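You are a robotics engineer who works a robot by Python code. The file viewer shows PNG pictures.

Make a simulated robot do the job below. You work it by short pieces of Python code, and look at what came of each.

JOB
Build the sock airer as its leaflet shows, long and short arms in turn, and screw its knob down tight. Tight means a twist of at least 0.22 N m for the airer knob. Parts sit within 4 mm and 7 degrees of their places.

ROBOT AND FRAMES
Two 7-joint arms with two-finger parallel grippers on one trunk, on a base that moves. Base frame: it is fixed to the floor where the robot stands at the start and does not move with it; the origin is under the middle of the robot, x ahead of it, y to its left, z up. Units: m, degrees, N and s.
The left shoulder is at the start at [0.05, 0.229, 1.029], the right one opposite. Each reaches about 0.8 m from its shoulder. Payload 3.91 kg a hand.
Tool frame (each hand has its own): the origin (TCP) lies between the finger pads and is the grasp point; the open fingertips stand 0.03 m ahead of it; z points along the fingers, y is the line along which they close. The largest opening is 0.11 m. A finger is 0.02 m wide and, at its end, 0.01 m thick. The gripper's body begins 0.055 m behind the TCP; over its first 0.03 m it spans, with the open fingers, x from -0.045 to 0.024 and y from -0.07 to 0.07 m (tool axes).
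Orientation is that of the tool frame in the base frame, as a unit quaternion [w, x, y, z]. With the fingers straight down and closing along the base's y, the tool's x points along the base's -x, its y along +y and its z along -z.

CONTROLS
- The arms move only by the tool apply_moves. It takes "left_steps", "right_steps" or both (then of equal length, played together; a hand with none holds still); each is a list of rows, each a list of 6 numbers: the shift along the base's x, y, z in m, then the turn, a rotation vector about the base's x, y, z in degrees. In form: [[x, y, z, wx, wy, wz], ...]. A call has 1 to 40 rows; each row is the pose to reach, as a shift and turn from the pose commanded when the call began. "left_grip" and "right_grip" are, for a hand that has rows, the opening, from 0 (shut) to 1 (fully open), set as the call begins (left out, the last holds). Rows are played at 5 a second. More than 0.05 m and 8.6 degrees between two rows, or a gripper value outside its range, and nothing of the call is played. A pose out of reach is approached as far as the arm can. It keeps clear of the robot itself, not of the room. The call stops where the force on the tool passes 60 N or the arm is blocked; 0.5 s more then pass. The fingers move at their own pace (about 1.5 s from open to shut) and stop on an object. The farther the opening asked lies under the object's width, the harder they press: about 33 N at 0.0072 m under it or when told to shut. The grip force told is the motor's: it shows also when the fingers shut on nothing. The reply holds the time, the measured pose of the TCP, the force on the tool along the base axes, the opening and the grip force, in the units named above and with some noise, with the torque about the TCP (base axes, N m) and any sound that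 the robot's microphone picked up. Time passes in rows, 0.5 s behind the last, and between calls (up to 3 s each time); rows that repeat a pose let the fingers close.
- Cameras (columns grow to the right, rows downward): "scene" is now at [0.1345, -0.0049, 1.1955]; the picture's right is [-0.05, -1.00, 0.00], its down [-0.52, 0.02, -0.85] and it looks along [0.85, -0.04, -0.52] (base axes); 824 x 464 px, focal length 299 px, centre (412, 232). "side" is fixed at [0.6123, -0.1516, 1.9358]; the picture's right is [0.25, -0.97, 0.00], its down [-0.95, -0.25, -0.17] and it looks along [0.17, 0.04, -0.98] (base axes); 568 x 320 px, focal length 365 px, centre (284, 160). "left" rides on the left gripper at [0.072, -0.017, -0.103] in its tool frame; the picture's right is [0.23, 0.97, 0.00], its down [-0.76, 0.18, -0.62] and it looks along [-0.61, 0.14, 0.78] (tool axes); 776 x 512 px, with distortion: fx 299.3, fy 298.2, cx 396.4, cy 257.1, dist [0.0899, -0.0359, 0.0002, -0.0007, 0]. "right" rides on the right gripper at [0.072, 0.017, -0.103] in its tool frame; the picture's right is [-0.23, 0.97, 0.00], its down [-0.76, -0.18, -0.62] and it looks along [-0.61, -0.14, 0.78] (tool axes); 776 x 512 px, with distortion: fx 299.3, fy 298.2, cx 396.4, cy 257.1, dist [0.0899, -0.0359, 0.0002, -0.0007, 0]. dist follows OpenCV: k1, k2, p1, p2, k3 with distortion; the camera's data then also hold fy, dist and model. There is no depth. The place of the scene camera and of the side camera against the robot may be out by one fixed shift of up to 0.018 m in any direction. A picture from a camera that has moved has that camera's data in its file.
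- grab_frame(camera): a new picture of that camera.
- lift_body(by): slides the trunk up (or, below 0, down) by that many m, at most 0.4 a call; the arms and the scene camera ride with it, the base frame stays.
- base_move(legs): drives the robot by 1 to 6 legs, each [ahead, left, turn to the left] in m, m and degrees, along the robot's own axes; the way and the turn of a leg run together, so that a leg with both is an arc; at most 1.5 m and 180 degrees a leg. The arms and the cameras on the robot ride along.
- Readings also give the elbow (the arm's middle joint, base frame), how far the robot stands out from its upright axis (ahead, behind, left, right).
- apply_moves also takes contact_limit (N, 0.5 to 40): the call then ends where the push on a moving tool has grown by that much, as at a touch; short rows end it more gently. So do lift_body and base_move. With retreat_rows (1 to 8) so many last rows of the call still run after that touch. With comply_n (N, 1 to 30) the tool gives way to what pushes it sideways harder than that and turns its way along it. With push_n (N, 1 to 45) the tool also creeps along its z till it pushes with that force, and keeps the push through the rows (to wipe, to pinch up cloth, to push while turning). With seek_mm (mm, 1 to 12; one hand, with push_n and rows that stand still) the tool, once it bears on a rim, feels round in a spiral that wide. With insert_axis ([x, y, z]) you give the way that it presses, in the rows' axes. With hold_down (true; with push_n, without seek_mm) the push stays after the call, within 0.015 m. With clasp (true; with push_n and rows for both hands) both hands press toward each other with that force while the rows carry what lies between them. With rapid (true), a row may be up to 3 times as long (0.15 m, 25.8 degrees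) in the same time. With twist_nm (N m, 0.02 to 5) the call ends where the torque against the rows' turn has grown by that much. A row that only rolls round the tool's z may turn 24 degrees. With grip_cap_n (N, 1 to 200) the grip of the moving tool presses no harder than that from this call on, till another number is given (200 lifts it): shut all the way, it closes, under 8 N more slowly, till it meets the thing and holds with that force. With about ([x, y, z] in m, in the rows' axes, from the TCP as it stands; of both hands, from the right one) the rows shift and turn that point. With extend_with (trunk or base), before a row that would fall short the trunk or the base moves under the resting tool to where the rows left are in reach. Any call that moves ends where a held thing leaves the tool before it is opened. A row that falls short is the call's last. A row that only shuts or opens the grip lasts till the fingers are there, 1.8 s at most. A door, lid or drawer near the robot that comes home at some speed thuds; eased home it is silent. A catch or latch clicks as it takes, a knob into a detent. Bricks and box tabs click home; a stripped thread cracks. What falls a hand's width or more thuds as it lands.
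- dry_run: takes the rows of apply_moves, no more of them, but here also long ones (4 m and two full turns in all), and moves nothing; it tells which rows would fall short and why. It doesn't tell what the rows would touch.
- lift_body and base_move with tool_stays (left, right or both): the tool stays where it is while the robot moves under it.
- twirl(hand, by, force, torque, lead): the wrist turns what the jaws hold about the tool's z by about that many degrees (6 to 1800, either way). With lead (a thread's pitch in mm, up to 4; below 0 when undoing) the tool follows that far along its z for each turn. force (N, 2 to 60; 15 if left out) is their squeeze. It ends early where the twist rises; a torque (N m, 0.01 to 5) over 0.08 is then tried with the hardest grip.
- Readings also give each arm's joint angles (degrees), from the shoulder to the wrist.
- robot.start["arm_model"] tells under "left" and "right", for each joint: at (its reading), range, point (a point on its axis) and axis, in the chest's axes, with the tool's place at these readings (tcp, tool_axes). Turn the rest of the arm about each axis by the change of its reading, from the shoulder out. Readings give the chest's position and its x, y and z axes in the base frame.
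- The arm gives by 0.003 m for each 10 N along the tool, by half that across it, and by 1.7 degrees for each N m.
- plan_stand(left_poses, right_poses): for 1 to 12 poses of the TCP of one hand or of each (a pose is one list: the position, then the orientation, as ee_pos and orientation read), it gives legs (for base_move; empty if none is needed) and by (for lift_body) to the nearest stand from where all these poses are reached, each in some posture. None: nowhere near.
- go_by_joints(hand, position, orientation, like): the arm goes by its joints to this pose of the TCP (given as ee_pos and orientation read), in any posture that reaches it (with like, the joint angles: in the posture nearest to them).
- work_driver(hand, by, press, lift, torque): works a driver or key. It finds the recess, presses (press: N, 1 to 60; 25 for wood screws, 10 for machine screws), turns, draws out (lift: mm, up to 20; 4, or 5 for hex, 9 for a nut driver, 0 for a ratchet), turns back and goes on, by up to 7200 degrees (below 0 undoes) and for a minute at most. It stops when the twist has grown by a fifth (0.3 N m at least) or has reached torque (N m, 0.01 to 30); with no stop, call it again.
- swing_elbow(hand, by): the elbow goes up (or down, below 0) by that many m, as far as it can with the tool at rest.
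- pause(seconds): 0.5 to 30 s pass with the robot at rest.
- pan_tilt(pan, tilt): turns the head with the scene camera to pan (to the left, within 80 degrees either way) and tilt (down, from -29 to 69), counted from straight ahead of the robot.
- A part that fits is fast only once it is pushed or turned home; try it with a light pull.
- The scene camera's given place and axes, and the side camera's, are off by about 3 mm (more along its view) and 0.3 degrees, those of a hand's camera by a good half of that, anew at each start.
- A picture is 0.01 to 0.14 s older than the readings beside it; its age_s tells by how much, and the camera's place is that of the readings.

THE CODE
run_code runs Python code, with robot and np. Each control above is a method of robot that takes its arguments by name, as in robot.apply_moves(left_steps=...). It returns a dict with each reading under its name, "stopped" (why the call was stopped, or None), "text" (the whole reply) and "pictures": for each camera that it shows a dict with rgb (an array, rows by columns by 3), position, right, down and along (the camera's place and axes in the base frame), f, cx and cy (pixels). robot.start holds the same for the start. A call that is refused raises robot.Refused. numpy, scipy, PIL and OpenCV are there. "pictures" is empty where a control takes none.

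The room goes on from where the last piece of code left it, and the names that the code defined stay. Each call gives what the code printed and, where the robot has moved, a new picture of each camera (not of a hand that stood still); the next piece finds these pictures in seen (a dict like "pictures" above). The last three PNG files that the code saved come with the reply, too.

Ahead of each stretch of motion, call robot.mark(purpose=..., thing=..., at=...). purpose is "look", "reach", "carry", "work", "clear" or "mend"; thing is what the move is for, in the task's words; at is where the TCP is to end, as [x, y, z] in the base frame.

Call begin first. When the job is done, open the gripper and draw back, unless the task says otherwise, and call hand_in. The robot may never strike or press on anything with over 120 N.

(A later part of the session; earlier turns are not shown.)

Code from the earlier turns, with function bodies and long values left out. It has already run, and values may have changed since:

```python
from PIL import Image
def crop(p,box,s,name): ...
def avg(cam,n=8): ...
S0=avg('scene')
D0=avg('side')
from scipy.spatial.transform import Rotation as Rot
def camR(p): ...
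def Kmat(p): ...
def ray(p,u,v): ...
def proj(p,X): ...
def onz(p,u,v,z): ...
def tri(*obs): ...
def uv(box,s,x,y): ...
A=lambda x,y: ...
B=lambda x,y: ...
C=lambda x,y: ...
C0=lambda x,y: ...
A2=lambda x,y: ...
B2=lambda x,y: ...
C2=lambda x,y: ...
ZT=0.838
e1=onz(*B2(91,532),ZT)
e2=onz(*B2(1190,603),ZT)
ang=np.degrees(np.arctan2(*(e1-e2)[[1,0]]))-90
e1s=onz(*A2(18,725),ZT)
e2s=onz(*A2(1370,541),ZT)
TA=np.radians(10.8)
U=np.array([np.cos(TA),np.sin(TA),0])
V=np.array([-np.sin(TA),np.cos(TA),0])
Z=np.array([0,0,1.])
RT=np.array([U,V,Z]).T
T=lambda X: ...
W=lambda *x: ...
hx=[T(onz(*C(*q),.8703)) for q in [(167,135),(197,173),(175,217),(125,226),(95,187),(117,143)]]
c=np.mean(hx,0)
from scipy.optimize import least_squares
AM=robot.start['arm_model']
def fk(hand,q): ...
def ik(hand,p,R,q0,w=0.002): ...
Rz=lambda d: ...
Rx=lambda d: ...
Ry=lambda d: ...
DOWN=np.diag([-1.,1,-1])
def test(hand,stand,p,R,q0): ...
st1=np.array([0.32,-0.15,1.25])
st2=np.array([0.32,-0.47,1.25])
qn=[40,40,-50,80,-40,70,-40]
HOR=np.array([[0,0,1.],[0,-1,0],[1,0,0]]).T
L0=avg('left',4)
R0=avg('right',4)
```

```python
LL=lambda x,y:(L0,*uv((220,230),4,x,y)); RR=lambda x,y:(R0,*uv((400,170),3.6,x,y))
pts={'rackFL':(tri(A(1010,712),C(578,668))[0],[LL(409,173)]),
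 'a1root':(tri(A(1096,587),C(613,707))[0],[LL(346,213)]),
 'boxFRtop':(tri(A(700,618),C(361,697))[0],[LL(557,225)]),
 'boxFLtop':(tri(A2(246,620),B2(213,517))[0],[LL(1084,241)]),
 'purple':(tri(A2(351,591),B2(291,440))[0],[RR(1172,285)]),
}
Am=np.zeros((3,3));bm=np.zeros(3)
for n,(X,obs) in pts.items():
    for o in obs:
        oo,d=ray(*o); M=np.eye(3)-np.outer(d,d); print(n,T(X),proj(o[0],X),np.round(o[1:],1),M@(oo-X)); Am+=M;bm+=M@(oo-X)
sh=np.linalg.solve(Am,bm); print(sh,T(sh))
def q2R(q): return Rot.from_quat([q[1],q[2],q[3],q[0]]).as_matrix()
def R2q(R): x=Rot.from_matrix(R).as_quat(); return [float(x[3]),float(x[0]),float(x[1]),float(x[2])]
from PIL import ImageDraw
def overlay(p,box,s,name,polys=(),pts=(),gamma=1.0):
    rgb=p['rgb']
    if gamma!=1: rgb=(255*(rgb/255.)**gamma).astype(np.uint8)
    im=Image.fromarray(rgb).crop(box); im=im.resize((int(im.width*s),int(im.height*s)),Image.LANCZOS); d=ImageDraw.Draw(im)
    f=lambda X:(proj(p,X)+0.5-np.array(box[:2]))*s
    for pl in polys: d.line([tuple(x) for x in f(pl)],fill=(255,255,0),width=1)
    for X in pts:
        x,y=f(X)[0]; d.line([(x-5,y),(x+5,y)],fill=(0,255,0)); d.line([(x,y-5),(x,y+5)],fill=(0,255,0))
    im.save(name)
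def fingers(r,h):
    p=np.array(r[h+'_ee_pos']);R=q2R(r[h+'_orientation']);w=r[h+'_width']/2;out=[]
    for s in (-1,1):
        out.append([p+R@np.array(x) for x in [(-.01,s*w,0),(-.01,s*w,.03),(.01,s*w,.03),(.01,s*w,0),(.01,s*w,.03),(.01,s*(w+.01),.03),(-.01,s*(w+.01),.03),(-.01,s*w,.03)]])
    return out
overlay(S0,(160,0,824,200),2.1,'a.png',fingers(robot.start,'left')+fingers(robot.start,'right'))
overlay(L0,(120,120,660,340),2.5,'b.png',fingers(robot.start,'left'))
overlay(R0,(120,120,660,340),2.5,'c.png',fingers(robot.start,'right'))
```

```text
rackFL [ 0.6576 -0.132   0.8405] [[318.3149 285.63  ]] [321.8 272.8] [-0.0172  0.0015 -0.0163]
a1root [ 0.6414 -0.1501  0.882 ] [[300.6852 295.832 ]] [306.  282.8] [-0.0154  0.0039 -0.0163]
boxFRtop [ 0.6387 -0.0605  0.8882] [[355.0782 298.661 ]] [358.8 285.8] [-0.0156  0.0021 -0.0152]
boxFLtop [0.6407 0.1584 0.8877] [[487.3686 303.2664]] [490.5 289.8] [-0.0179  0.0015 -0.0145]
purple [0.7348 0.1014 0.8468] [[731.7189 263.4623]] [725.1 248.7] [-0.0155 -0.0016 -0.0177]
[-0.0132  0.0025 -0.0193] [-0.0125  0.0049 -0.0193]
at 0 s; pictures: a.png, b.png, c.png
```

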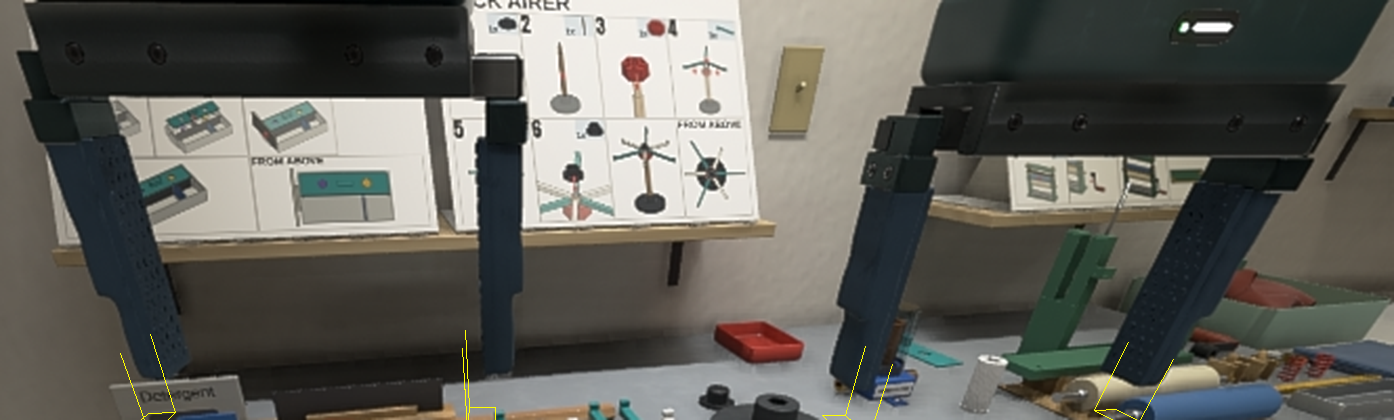

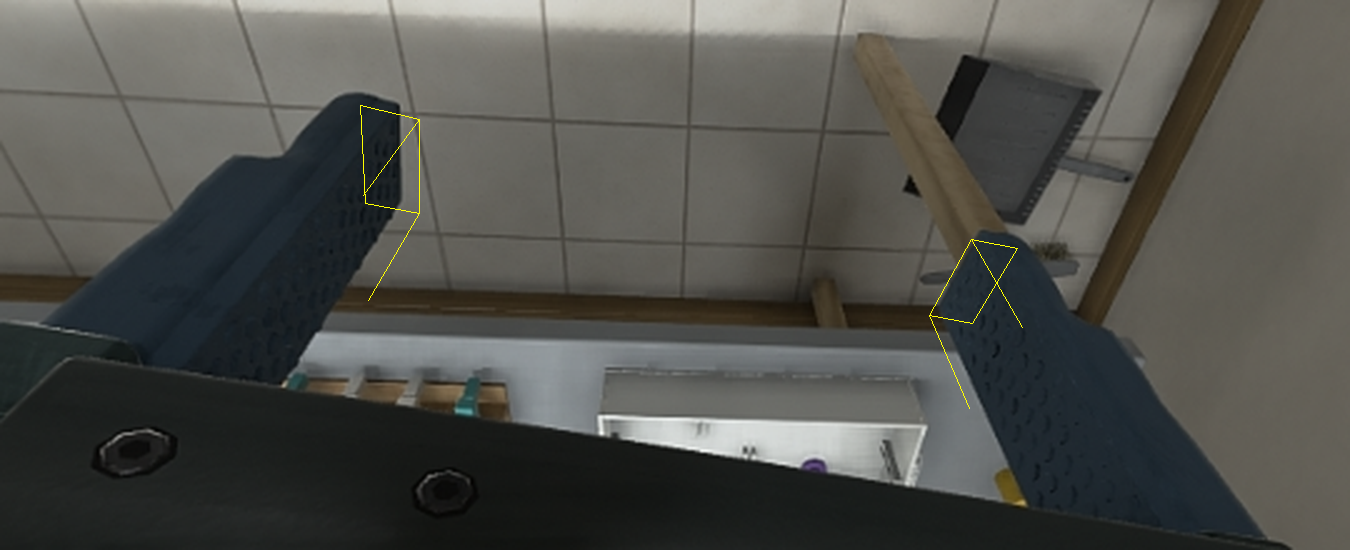

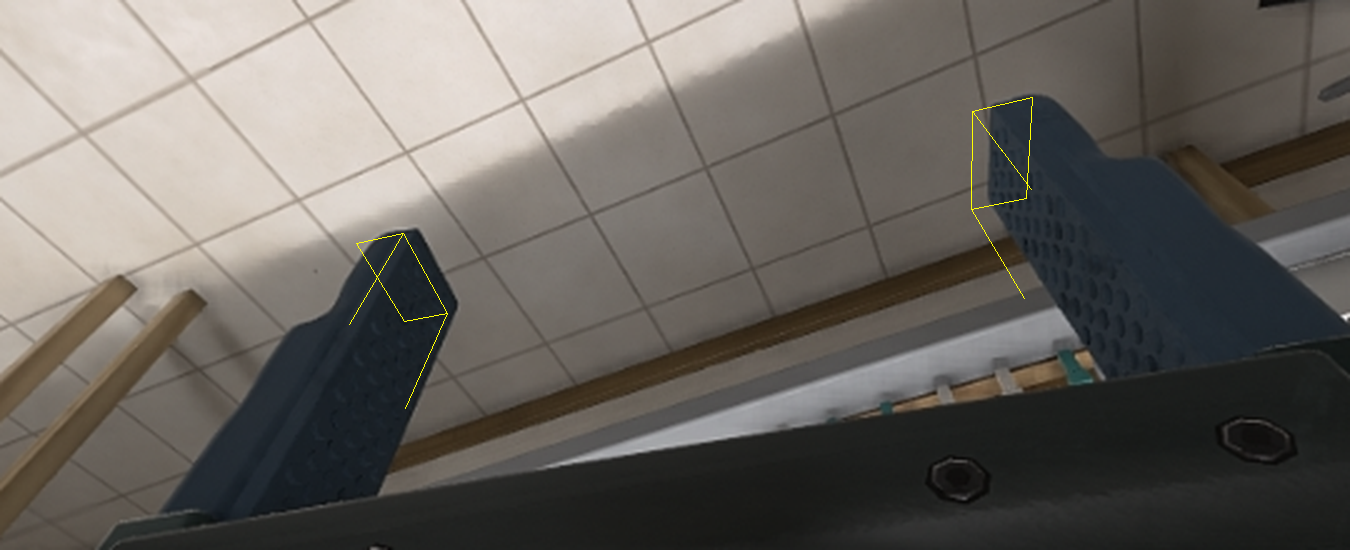

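```python
from scipy.spatial.transform import Slerp
from scipy.ndimage import gaussian_filter1d
last=robot.start
def show(r,hands=('left','right')):
    global last; last=r
    print('t',r['time'],'stopped:',r['stopped'])
    for h in hands:
        R=RT.T@q2R(r[h+'_orientation'])
        print(' ',h,'T',T(r[h+'_ee_pos']),'x',R[:,0].round(3),'z',R[:,2].round(3),'F',T(r[h+'_force']).round(1),'M',T(r[h+'_ft_torque']).round(2),'w',r[h+'_width'],r[h+'_gripper_force'],'q',r[h+'_joint angles'])
    known=set(robot.start.keys())
    for k in r:
        if k not in known: print('  ',k,':',r[k])
    return r
def pose(h,r=None):
    r=r or last; return T(r[h+'_ee_pos']),RT.T@q2R(r[h+'_orientation'])
def dense(h,wps,v=0.04,w=7.5,blend=0.8):
    p0,R0_=pose(h); P=[p0];Rs=[R0_]
    for wp in wps: P.append(np.array(wp[0],float)); Rs.append(Rs[-1] if wp[1] is None else wp[1])
    c=[0]
    for i,wp in enumerate(wps):
        vv=wp[2] if len(wp)>2 else v
        c.append(c[-1]+max(np.linalg.norm(P[i+1]-P[i])/vv,np.degrees(Rot.from_matrix(Rs[i+1]@Rs[i].T).magnitude())/w,0.05))
    dt=0.02; pad=2*blend
    s=np.clip(np.arange(-pad,c[-1]+pad+dt,dt),0,c[-1]); P=np.array(P)
    pp=np.array([np.interp(s,c,P[:,k]) for k in range(3)]).T
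    qq=Slerp(c,Rot.from_matrix(np.array(Rs)))(s).as_quat()
    for i in range(1,len(qq)):
        if qq[i]@qq[i-1]<0: qq[i]*=-1
    if blend>0:
        pp=gaussian_filter1d(pp,blend/dt,axis=0,mode='nearest',truncate=2.0); qq=gaussian_filter1d(qq,blend/dt,axis=0,mode='nearest',truncate=2.0)
    return pp,qq,int(np.ceil(len(s)*dt))
def torows(h,pp,qq,n):
    p0,R0_=pose(h); rows=[]; prev=np.zeros(3)
    for i in np.round(np.linspace(0,len(pp)-1,n+1)[1:]).astype(int):
        rv=Rot.from_matrix(Rot.from_quat(qq[i]).as_matrix()@R0_.T).as_rotvec(); a=np.linalg.norm(rv)
        if a>1e-6:
            alt=rv*(a-2*np.pi)/a
            if np.linalg.norm(alt-prev)<np.linalg.norm(rv-prev): rv=alt
        prev=rv; rows.append([float(x) for x in np.r_[RT@(pp[i]-p0),np.degrees(RT@rv)]])
    return rows
def plan(left=None,right=None,n=None,**kw):
    d={h:dense(h,w_,**kw) for h,w_ in (('left',left),('right',right)) if w_}
    n=n or max(x[2] for x in d.values())
    return {h+'_steps':torows(h,x[0],x[1],n) for h,x in d.items()}
def go(pl,**kw):
    return show(robot.apply_moves(**pl,**kw))
def mark(purpose,thing,at): robot.mark(purpose=purpose,thing=thing,at=[float(x) for x in W(at)])
def leg_to(u,v,head):
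    x,y,h=last['robot x, y, heading']; d=W(u,v,0)-np.array([x,y,0]); th=head-h
    l=Rz(-h-th/2)@d; a=np.radians(th)/2
    if abs(a)>1e-6: l=l*a/np.sin(a)
    return [float(l[0]),float(l[1]),float(th)]
mark('reach','airer pole',[0.834,-0.204,0.852])
show(robot.lift_body(by=0.2))
lg=leg_to(0.30,-0.16,10.8); print(lg)
show(robot.base_move(legs=[lg]))
show(robot.pan_tilt(pan=0,tilt=48))
print(last['text'])
```

```text
t 3.1 stopped: None
  left T [ 0.3523 -0.0031  1.327 ] x [-0.982  0.189  0.   ] z [ 0.  0. -1.] F [ 0.3  0.  -1.2] M [ 0.04 -0.01 -0.03] w 0.1101 0.1 q [119.6, 21.9, -71.1, 93.9, -57.3, 115.0, -95.7]
  right T [ 0.3185 -0.2699  1.3108] x [-0.982  0.187 -0.002] z [ 0.002 -0.    -1.   ] F [-0.4  0.1  0.3] M [-0.01  0.    0.02] w 0.1098 0.1 q [125.8, 46.2, -83.0, 101.7, -56.3, 115.1, -115.2]
[0.3154433699744109, -0.13070310278168262, 11.0]
t 5.8 stopped: None
  left T [ 0.6424 -0.0923  1.3283] x [-1.    -0.014 -0.002] z [ 0.002  0.002 -1.   ] F [-0.2  0.1  0.2] M [ 0.   -0.04  0.  ] w 0.1101 0.0 q [119.7, 21.9, -71.1, 93.8, -57.4, 115.1, -95.8]
  right T [ 0.6616 -0.3598  1.3134] x [-1.    -0.014 -0.002] z [ 0.002 -0.    -1.   ] F [ 0.1 -0.1  0.6] M [-0.   -0.01  0.01] w 0.1098 0.1 q [125.8, 46.2, -82.9, 101.7, -56.3, 115.2, -115.2]
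t 7.0 stopped: None
  left T [ 0.6423 -0.0922  1.3279] x [-1.    -0.014 -0.002] z [ 0.002  0.002 -1.   ] F [0.2 1.8 0.3] M [ 0.02 -0.02 -0.01] w 0.1101 0.1 q [119.7, 21.9, -71.1, 93.8, -57.4, 115.1, -95.8]
  right T [ 0.6625 -0.3606  1.3128] x [-1.    -0.014 -0.002] z [ 0.002 -0.    -1.   ] F [ 0.  -0.4 -0.3] M [0.   0.   0.01] w 0.1098 0.1 q [125.8, 46.2, -82.9, 101.6, -56.3, 115.2, -115.2]
time: 7.0
left_ee_pos: [0.6482, 0.0298, 1.3279]
left_orientation: [0.001, -0.101, 0.995, 0.001]
left_force: [-0.1, 1.8, 0.3]
left_ft_torque: [0.02, -0.02, -0.01]
left_width: 0.1101
left_gripper_force: 0.1
left_joint angles: [119.7, 21.9, -71.1, 93.8, -57.4, 115.1, -95.8]
left_elbow: [0.5513, 0.2793, 1.3785]
right_ee_pos: [0.7183, -0.2301, 1.3128]
right_orientation: [0.001, -0.101, 0.995, 0.0]
right_force: [0.1, -0.4, -0.3]
right_ft_torque: [0.0, 0.0, 0.01]
right_width: 0.1098
right_gripper_force: 0.1
right_joint angles: [125.8, 46.2, -82.9, 101.6, -56.3, 115.2, -115.2]
right_elbow: [0.6376, -0.4863, 1.364]
trunk travel left (down, up): [-0.449, 0.054]
robot x, y, heading: [0.3181, -0.0991, 11.7]
stands out: [0.408, 0.295, 0.393, 0.504]
chest position: [0.3219, -0.1009, 1.2288]
chest axes: [[0.9798, 0.2, 0.0], [-0.2, 0.9798, 0.0], [0.0, 0.0, 1.0]]
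head pan, tilt: [0.1, 47.9]
at 7 s; pictures: scene, right, left, side
```

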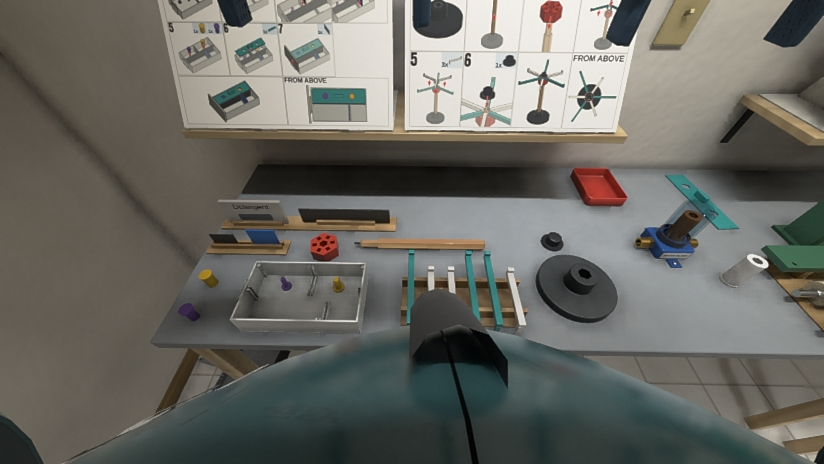

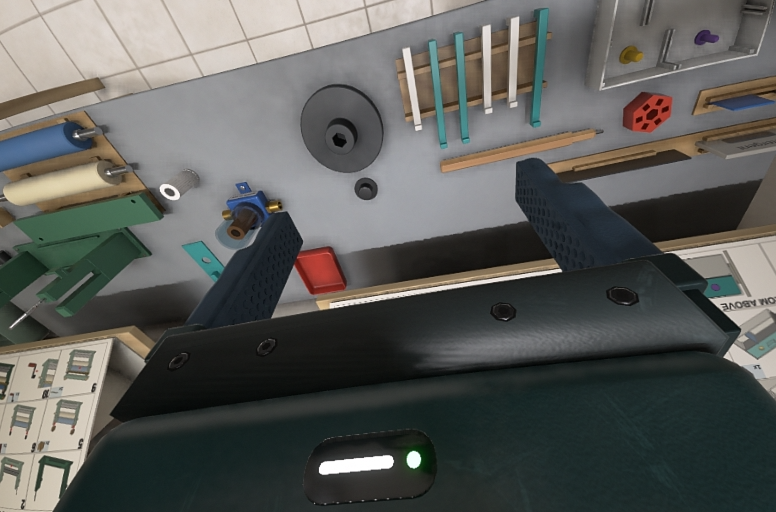

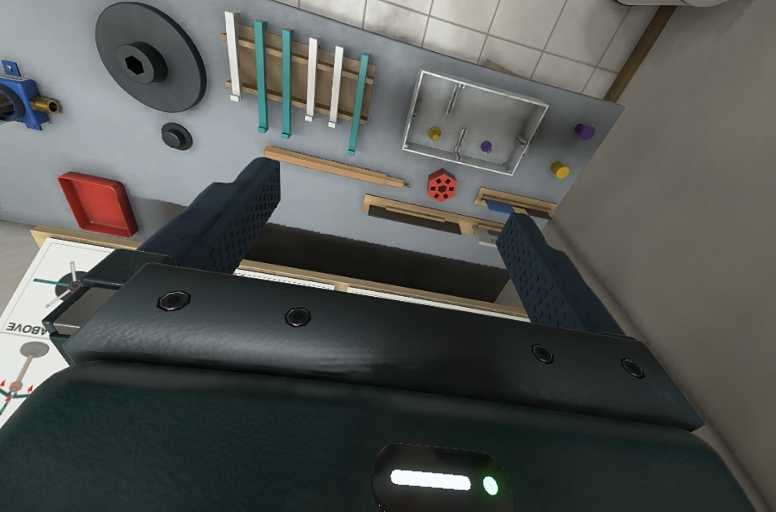

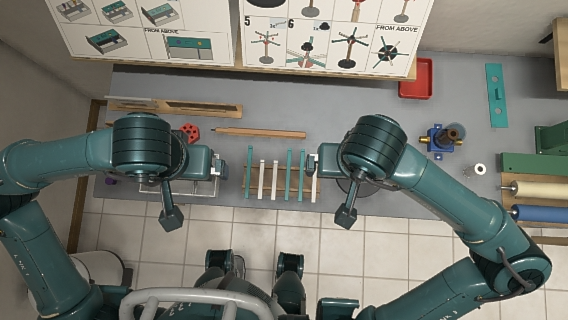

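```python
def avg(cam,n=6):
    ps=[robot.grab_frame(camera=cam)['pictures'][cam] for _ in range(n)]
    p=dict(ps[-1]); p['rgb']=np.mean([q['rgb'].astype(float) for q in ps],0).round().astype(np.uint8)
    for k in ('position','right','down','along'): p[k]=np.mean([q[k] for q in ps],0)
    p['sd']=np.std([q['position'] for q in ps],0); p['cam']=cam
    return p
S1=avg('scene');L1=avg('left');R1=avg('right')
for p in (S1,L1,R1): print(p['position'],p['sd'])
for h,p in (('left',L1),('right',R1),('left',seen['left']),('right',seen['right'])):
    R=q2R(last[h+'_orientation']); print(h,R.T@(p['position']-last[h+'_ee_pos']),(R.T@camR(p)).T.round(4).tolist())
crop(S1,(400,0,640,140),5.5,'a.png')
crop(L1,(80,0,480,220),3.5,'b.png')
crop(R1,(290,0,690,220),3.5,'c.png')
```

```text
[ 0.4388 -0.0772  1.3668] [0. 0. 0.]
[ 0.5789 -0.0016  1.4292] [0. 0. 0.]
[ 0.6432 -0.2262  1.4153] [0. 0. 0.]
left [ 0.074  -0.0167 -0.1015] [[0.2264, 0.974, 0.0012], [-0.7631, 0.1782, -0.6212], [-0.6053, 0.1397, 0.7836]]
right [ 0.0726  0.0189 -0.1026] [[-0.2282, 0.9736, -0.0015], [-0.7622, -0.1796, -0.6219], [-0.6058, -0.1408, 0.7831]]
left [ 0.074  -0.0167 -0.1015] [[0.2264, 0.974, 0.0012], [-0.7631, 0.1782, -0.6212], [-0.6053, 0.1397, 0.7836]]
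right [ 0.0726  0.0189 -0.1026] [[-0.2282, 0.9736, -0.0015], [-0.7622, -0.1796, -0.6219], [-0.6058, -0.1408, 0.7831]]
at 7 s; pictures: a.png, b.png, c.png
```

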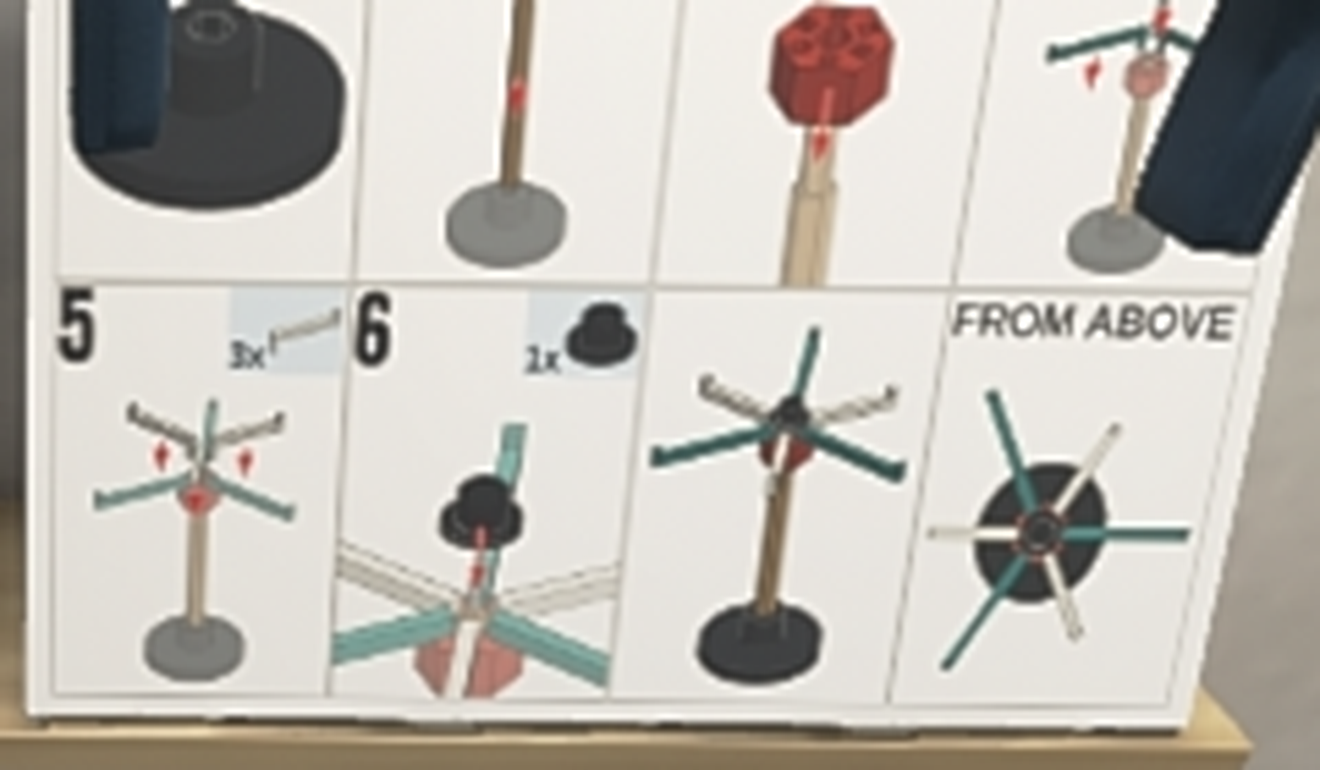

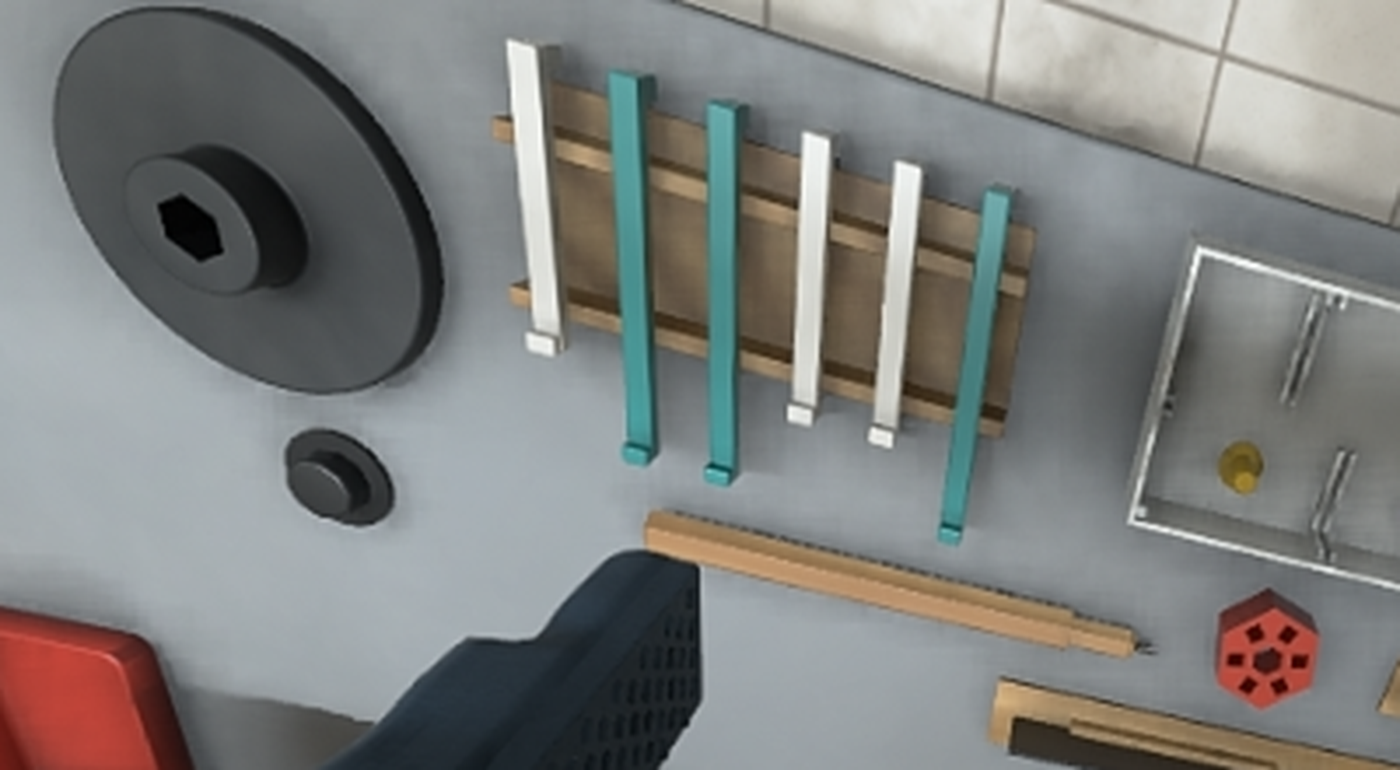

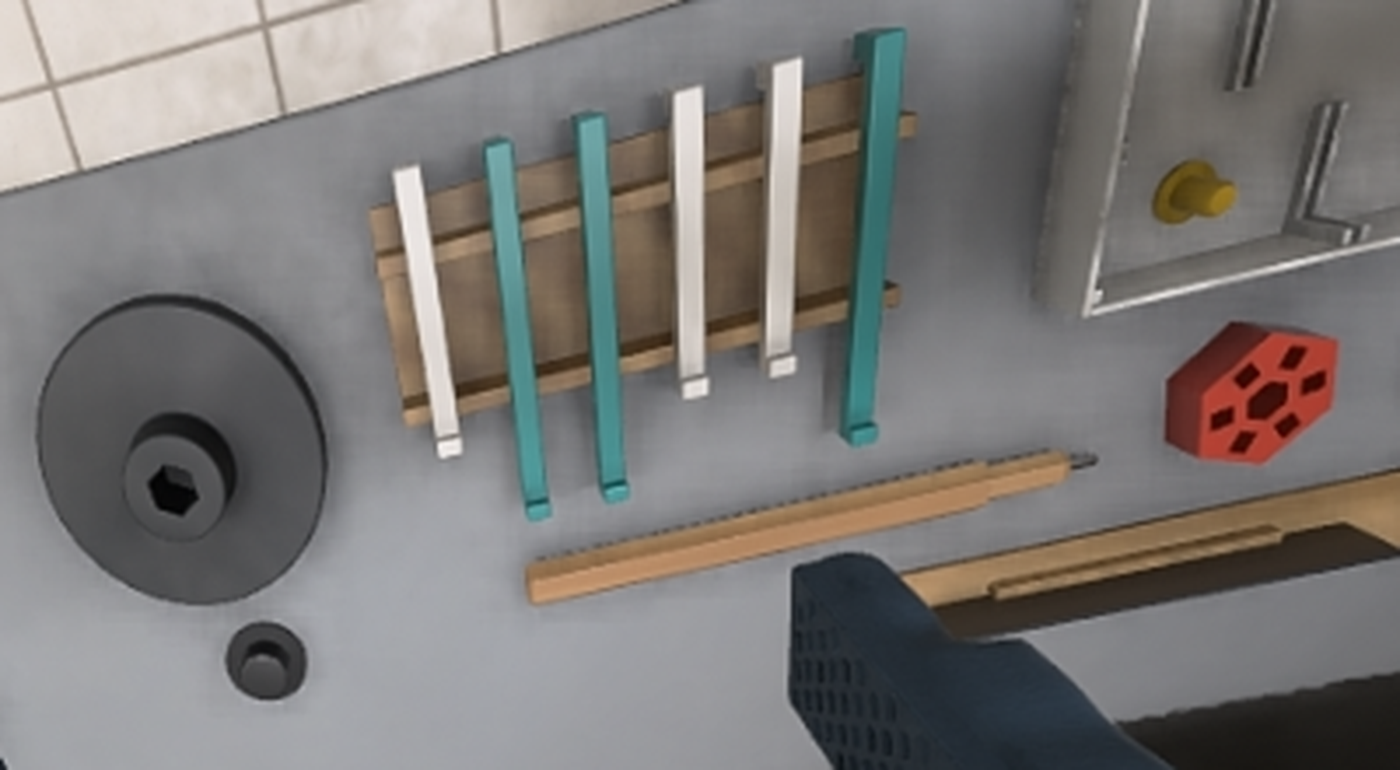

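```python
l=lambda x,y:(L1,*uv((80,0),3.5,x,y)); r_=lambda x,y:(R1,*uv((290,0),3.5,x,y))
obs=dict(hub=([l(1267,661),r_(1268,401)],[A(256,367),C(148,181)]),
 socket=([l(190,228),r_(173,490)],[B(993,234),C2(416,578)]),
 knob=([l(320,488),r_(266,673)],[B(740,183),C2(372,165)]),
 a0root=([l(998,192),r_(887,31),LL(346,213)],[A(1096,587),C(613,707)]),
 a5root=([l(523,42),r_(406,168)],[B(705,492),C(1146,742)]),
 a0tip=([l(950,537),r_(863,435)],[A(970,280),C(643,292)]),
 a5tip=([l(541,345),r_(450,449)],[B(525,273),C(1166,432)]),
 stud=([l(1155,650),r_(1097,459)],[A(495,375),C(328,157)]),
 boxBR=([l(1129,524),r_(1085,316)],[A(648,372),C(392,353)]),
 rackFL=([l(1036,231),LL(409,173)],[A(1010,712),C(578,668)]))
ds=[]
for n,(a,b) in obs.items():
    X,e=tri(*a);Y,_=tri(*b);print(n,T(X),e,T(X-Y));ds.append(T(X-Y))
print(np.mean(ds,0))
print(T(tri(l(648,533),r_(530,586))[0]))
d=robot.dry_run(right_steps=[[0,0,-0.01,0,0,0]]); print(d)
```

```text
hub [0.8173 0.0475 0.8518] [0.002, 0.002] [-0.01    0.006  -0.0186]
socket [ 0.7301 -0.474   0.8805] [0.0014, 0.0014] [-0.012   0.0062 -0.0124]
knob [ 0.8476 -0.4633  0.8503] [0.0008, 0.0008] [-0.0142  0.008  -0.0108]
a0root [ 0.6319 -0.1448  0.8613] [0.0018, 0.0022, 0.0005] [-0.0096  0.0053 -0.0207]
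a5root [ 0.6315 -0.3377  0.8656] [0.0019, 0.0019] [-0.0098  0.0049 -0.0165]
a0tip [ 0.7821 -0.1441  0.8706] [0.0014, 0.0014] [-0.0102  0.0059 -0.0209]
a5tip [ 0.7412 -0.338   0.8756] [0.0019, 0.0019] [-0.0116  0.006  -0.0151]
stud [ 0.8332 -0.0164  0.8366] [0.0023, 0.0023] [-0.0123  0.0045 -0.0155]
boxBR [ 0.7526 -0.0541  0.8716] [0.0018, 0.0018] [-0.0118  0.0059 -0.016 ]
rackFL [ 0.6448 -0.1279  0.8201] [0.0006, 0.0006] [-0.0128  0.0041 -0.0204]
[-0.0114  0.0057 -0.0167]
[ 0.8326 -0.306   0.8414]
{'stopped': None, 'text': 'every row is in reach', 'every row is in reach': '', 'pictures': {}}
at 7 s; pictures: scene, side
```

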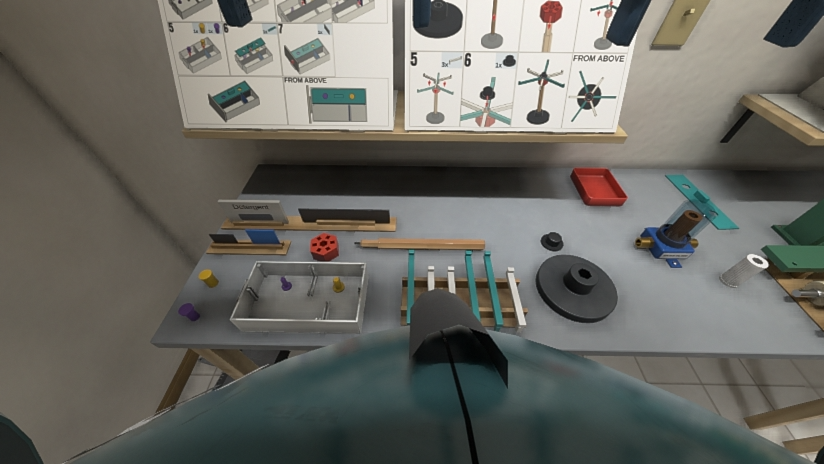

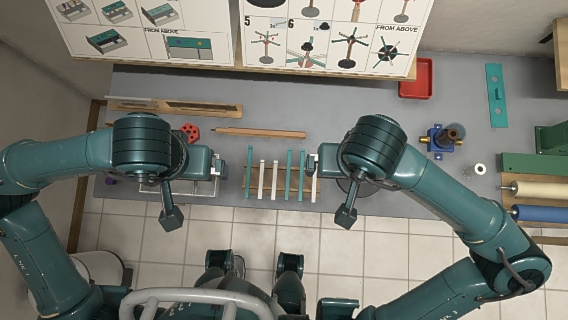

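```python
RP=Rz(-90)@DOWN; RH=Rz(10.8)@DOWN
pl=plan(right=[([0.82,-0.21,1.02],RP),([0.834,-0.20,0.92],RP)],left=[([0.80,0.04,1.04],RH),([0.817,0.048,0.94],RH)])
print(len(pl['left_steps'])); d=robot.dry_run(**pl); print(d['text'])
if 'every row' in d['text']:
    mark('reach','airer pole',[0.834,-0.20,0.854])
    go(pl,right_grip=0.42,left_grip=0.72)
```

```text
18
every row is in reach
t 10.8 stopped: None
  left T [0.8166 0.0473 0.9392] x [-0.983 -0.184  0.006] z [-0.006 -0.002 -1.   ] F [ 0.3 -0.5 -0.6] M [0.   0.01 0.01] w 0.0791 0.1 q [86.5, 36.2, -103.0, 82.5, -90.6, 74.9, -123.6]
  right T [ 0.8322 -0.1992  0.9203] x [0.002 1.    0.001] z [-0.006  0.001 -1.   ] F [-0.4 -0.2  0.4] M [-0.05 -0.   -0.01] w 0.0461 0.1 q [90.9, 9.0, -116.2, 66.2, -77.8, 66.7, -34.7]
   left joints allow a turn about the tool's z of : [40.0, -290.0]
   right joints allow a turn about the tool's z of : [210.0, -130.0]
at 11 s; pictures: scene, right, left, side
```

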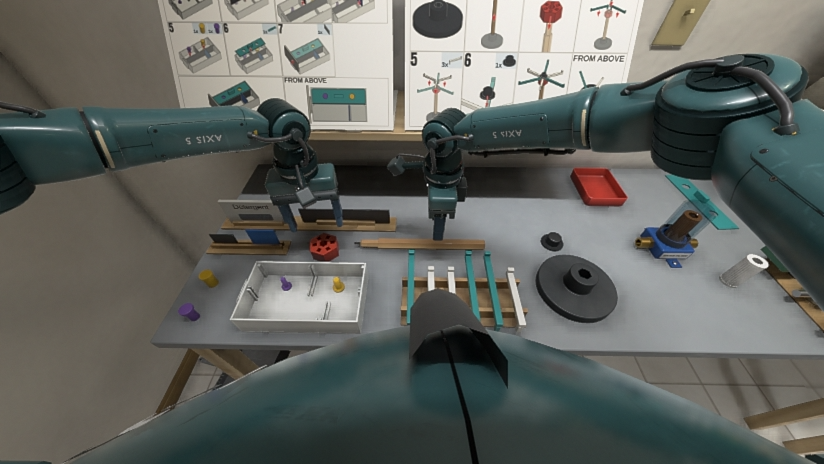

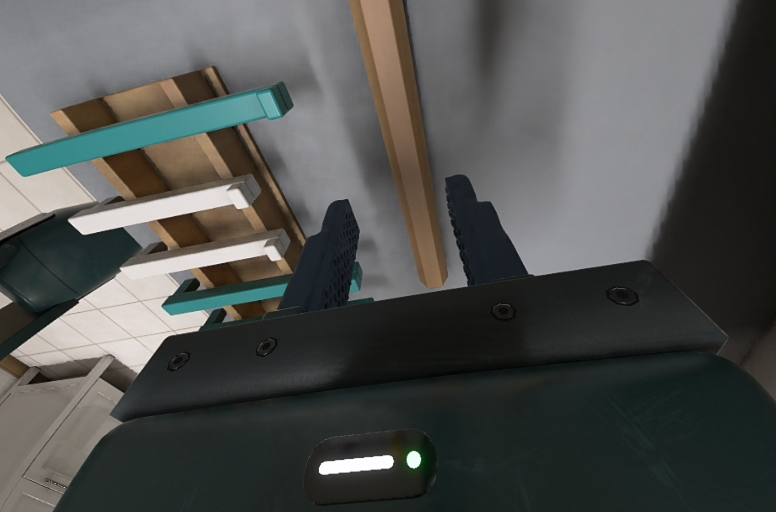

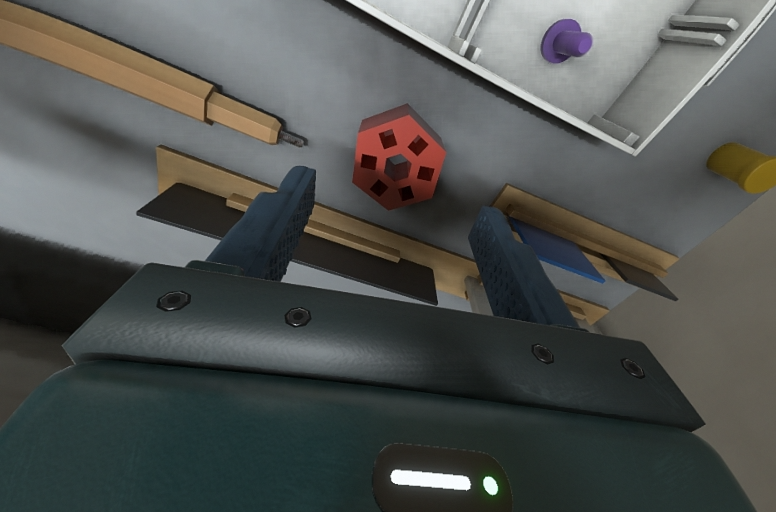

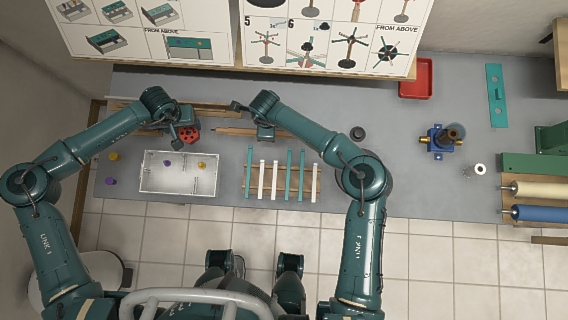

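```python
def shot(cam,n=5):
    p=avg(cam,n); p['r']=last
    if cam in('left','right'):
        R=q2R(last[cam+'_orientation']); p['ct']=R.T@(p['position']-last[cam+'_ee_pos']); print(cam,'cam in tool',p['ct'],(R.T@camR(p)).T.round(4).tolist())
    return p
S2=shot('scene');L2=shot('left');R2=shot('right')
for h in ('left','right'): print(last['pictures'][h]['position'], seen[h]['position'])
print(L2['position'],R2['position'])
crop(L2,(335,90,465,220),8,'a.png',)
crop(L2,(160,60,340,200),7,'b.png')
crop(R2,(0,0,540,340),2.6,'c.png')
```

```text
left cam in tool [ 0.0733 -0.0169 -0.1031] [[0.2242, 0.9745, -0.0017], [-0.7627, 0.1744, -0.6228], [-0.6067, 0.1409, 0.7824]]
right cam in tool [ 0.0744  0.0174 -0.1024] [[-0.2292, 0.9734, -0.0033], [-0.761, -0.1813, -0.6229], [-0.6069, -0.1403, 0.7823]]
Traceback (most recent call last):
  File "code12", line 8, in <module>
    for h in ('left','right'): print(last['pictures'][h]['position'], seen[h]['position'])
                                     ~~~~~~~~~~~~~~~~^^^
KeyError: 'left'
at 11 s; pictures: none, as the robot has not moved
```

```python
print(L2['position'],R2['position'],last['pictures'].keys())
crop(L2,(335,90,465,220),8,'a.png',)
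crop(L2,(160,60,340,200),7,'b.png')
crop(R2,(0,0,540,340),2.6,'c.png')
```

```text
[0.7318 0.1573 1.0428] [0.8586 0.0367 1.0226] dict_keys([])
at 11 s; pictures: a.png, b.png, c.png
```

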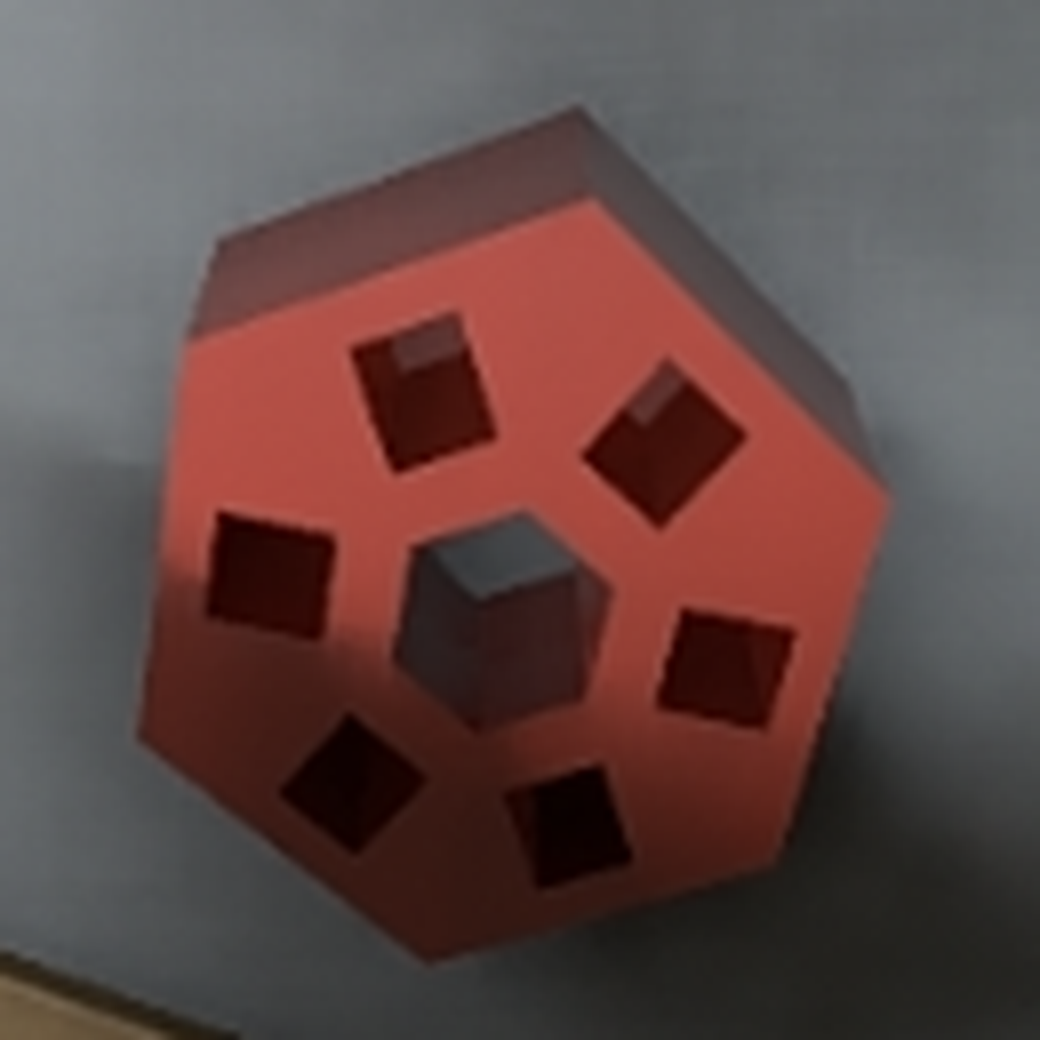

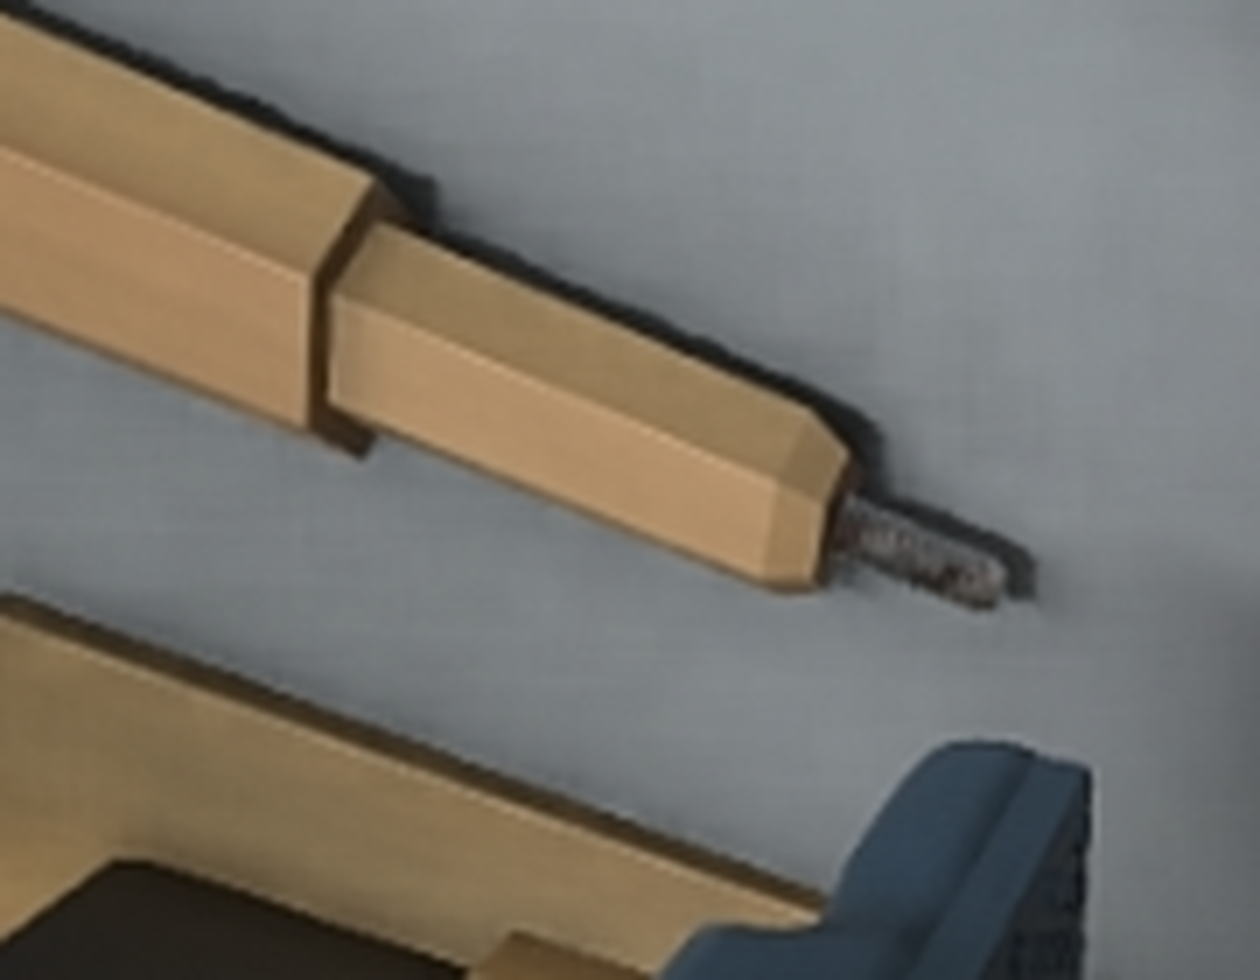

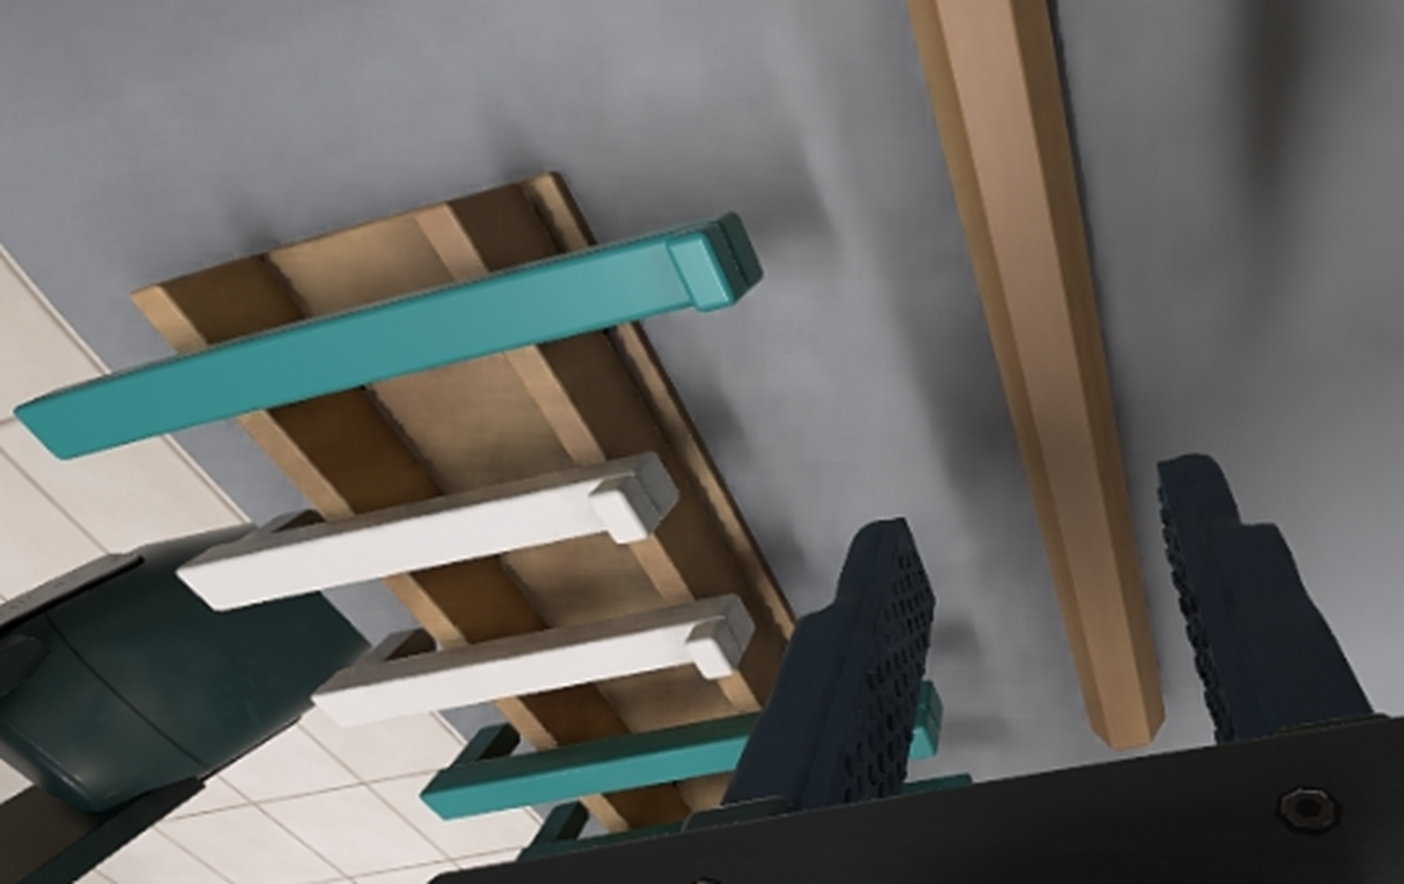

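```python
def multi(items,name,gamma=1.0,cols=None):
    ims=[]
    for p,box,s in items:
        rgb=(255*(p['rgb']/255.)**gamma).astype(np.uint8); im=Image.fromarray(rgb).crop(box); ims.append(im.resize((int(im.width*s),int(im.height*s)),Image.LANCZOS))
    cols=cols or len(ims); w=max(i.width for i in ims); h=max(i.height for i in ims)
    out=Image.new('RGB',(w*cols,h*((len(ims)+cols-1)//cols)))
    for k,i in enumerate(ims): out.paste(i,((k%cols)*w,(k//cols)*h))
    out.save(name)
multi([(L1,(230,145,300,215),8),(L1,(485,200,555,270),8),(L2,(265,155,335,225),8),(L2,(455,195,525,265),8)],'a.png',0.6,2)
multi([(R0,(250,200,320,270),8),(R0,(500,145,570,215),8),(R2,(305,190,375,260),8),(R2,(430,165,500,235),8)],'b.png',0.6,2)
crop(R2,(395,240,470,300),12,'c.png')
```

```text
at 11 s; pictures: a.png, b.png, c.png
```

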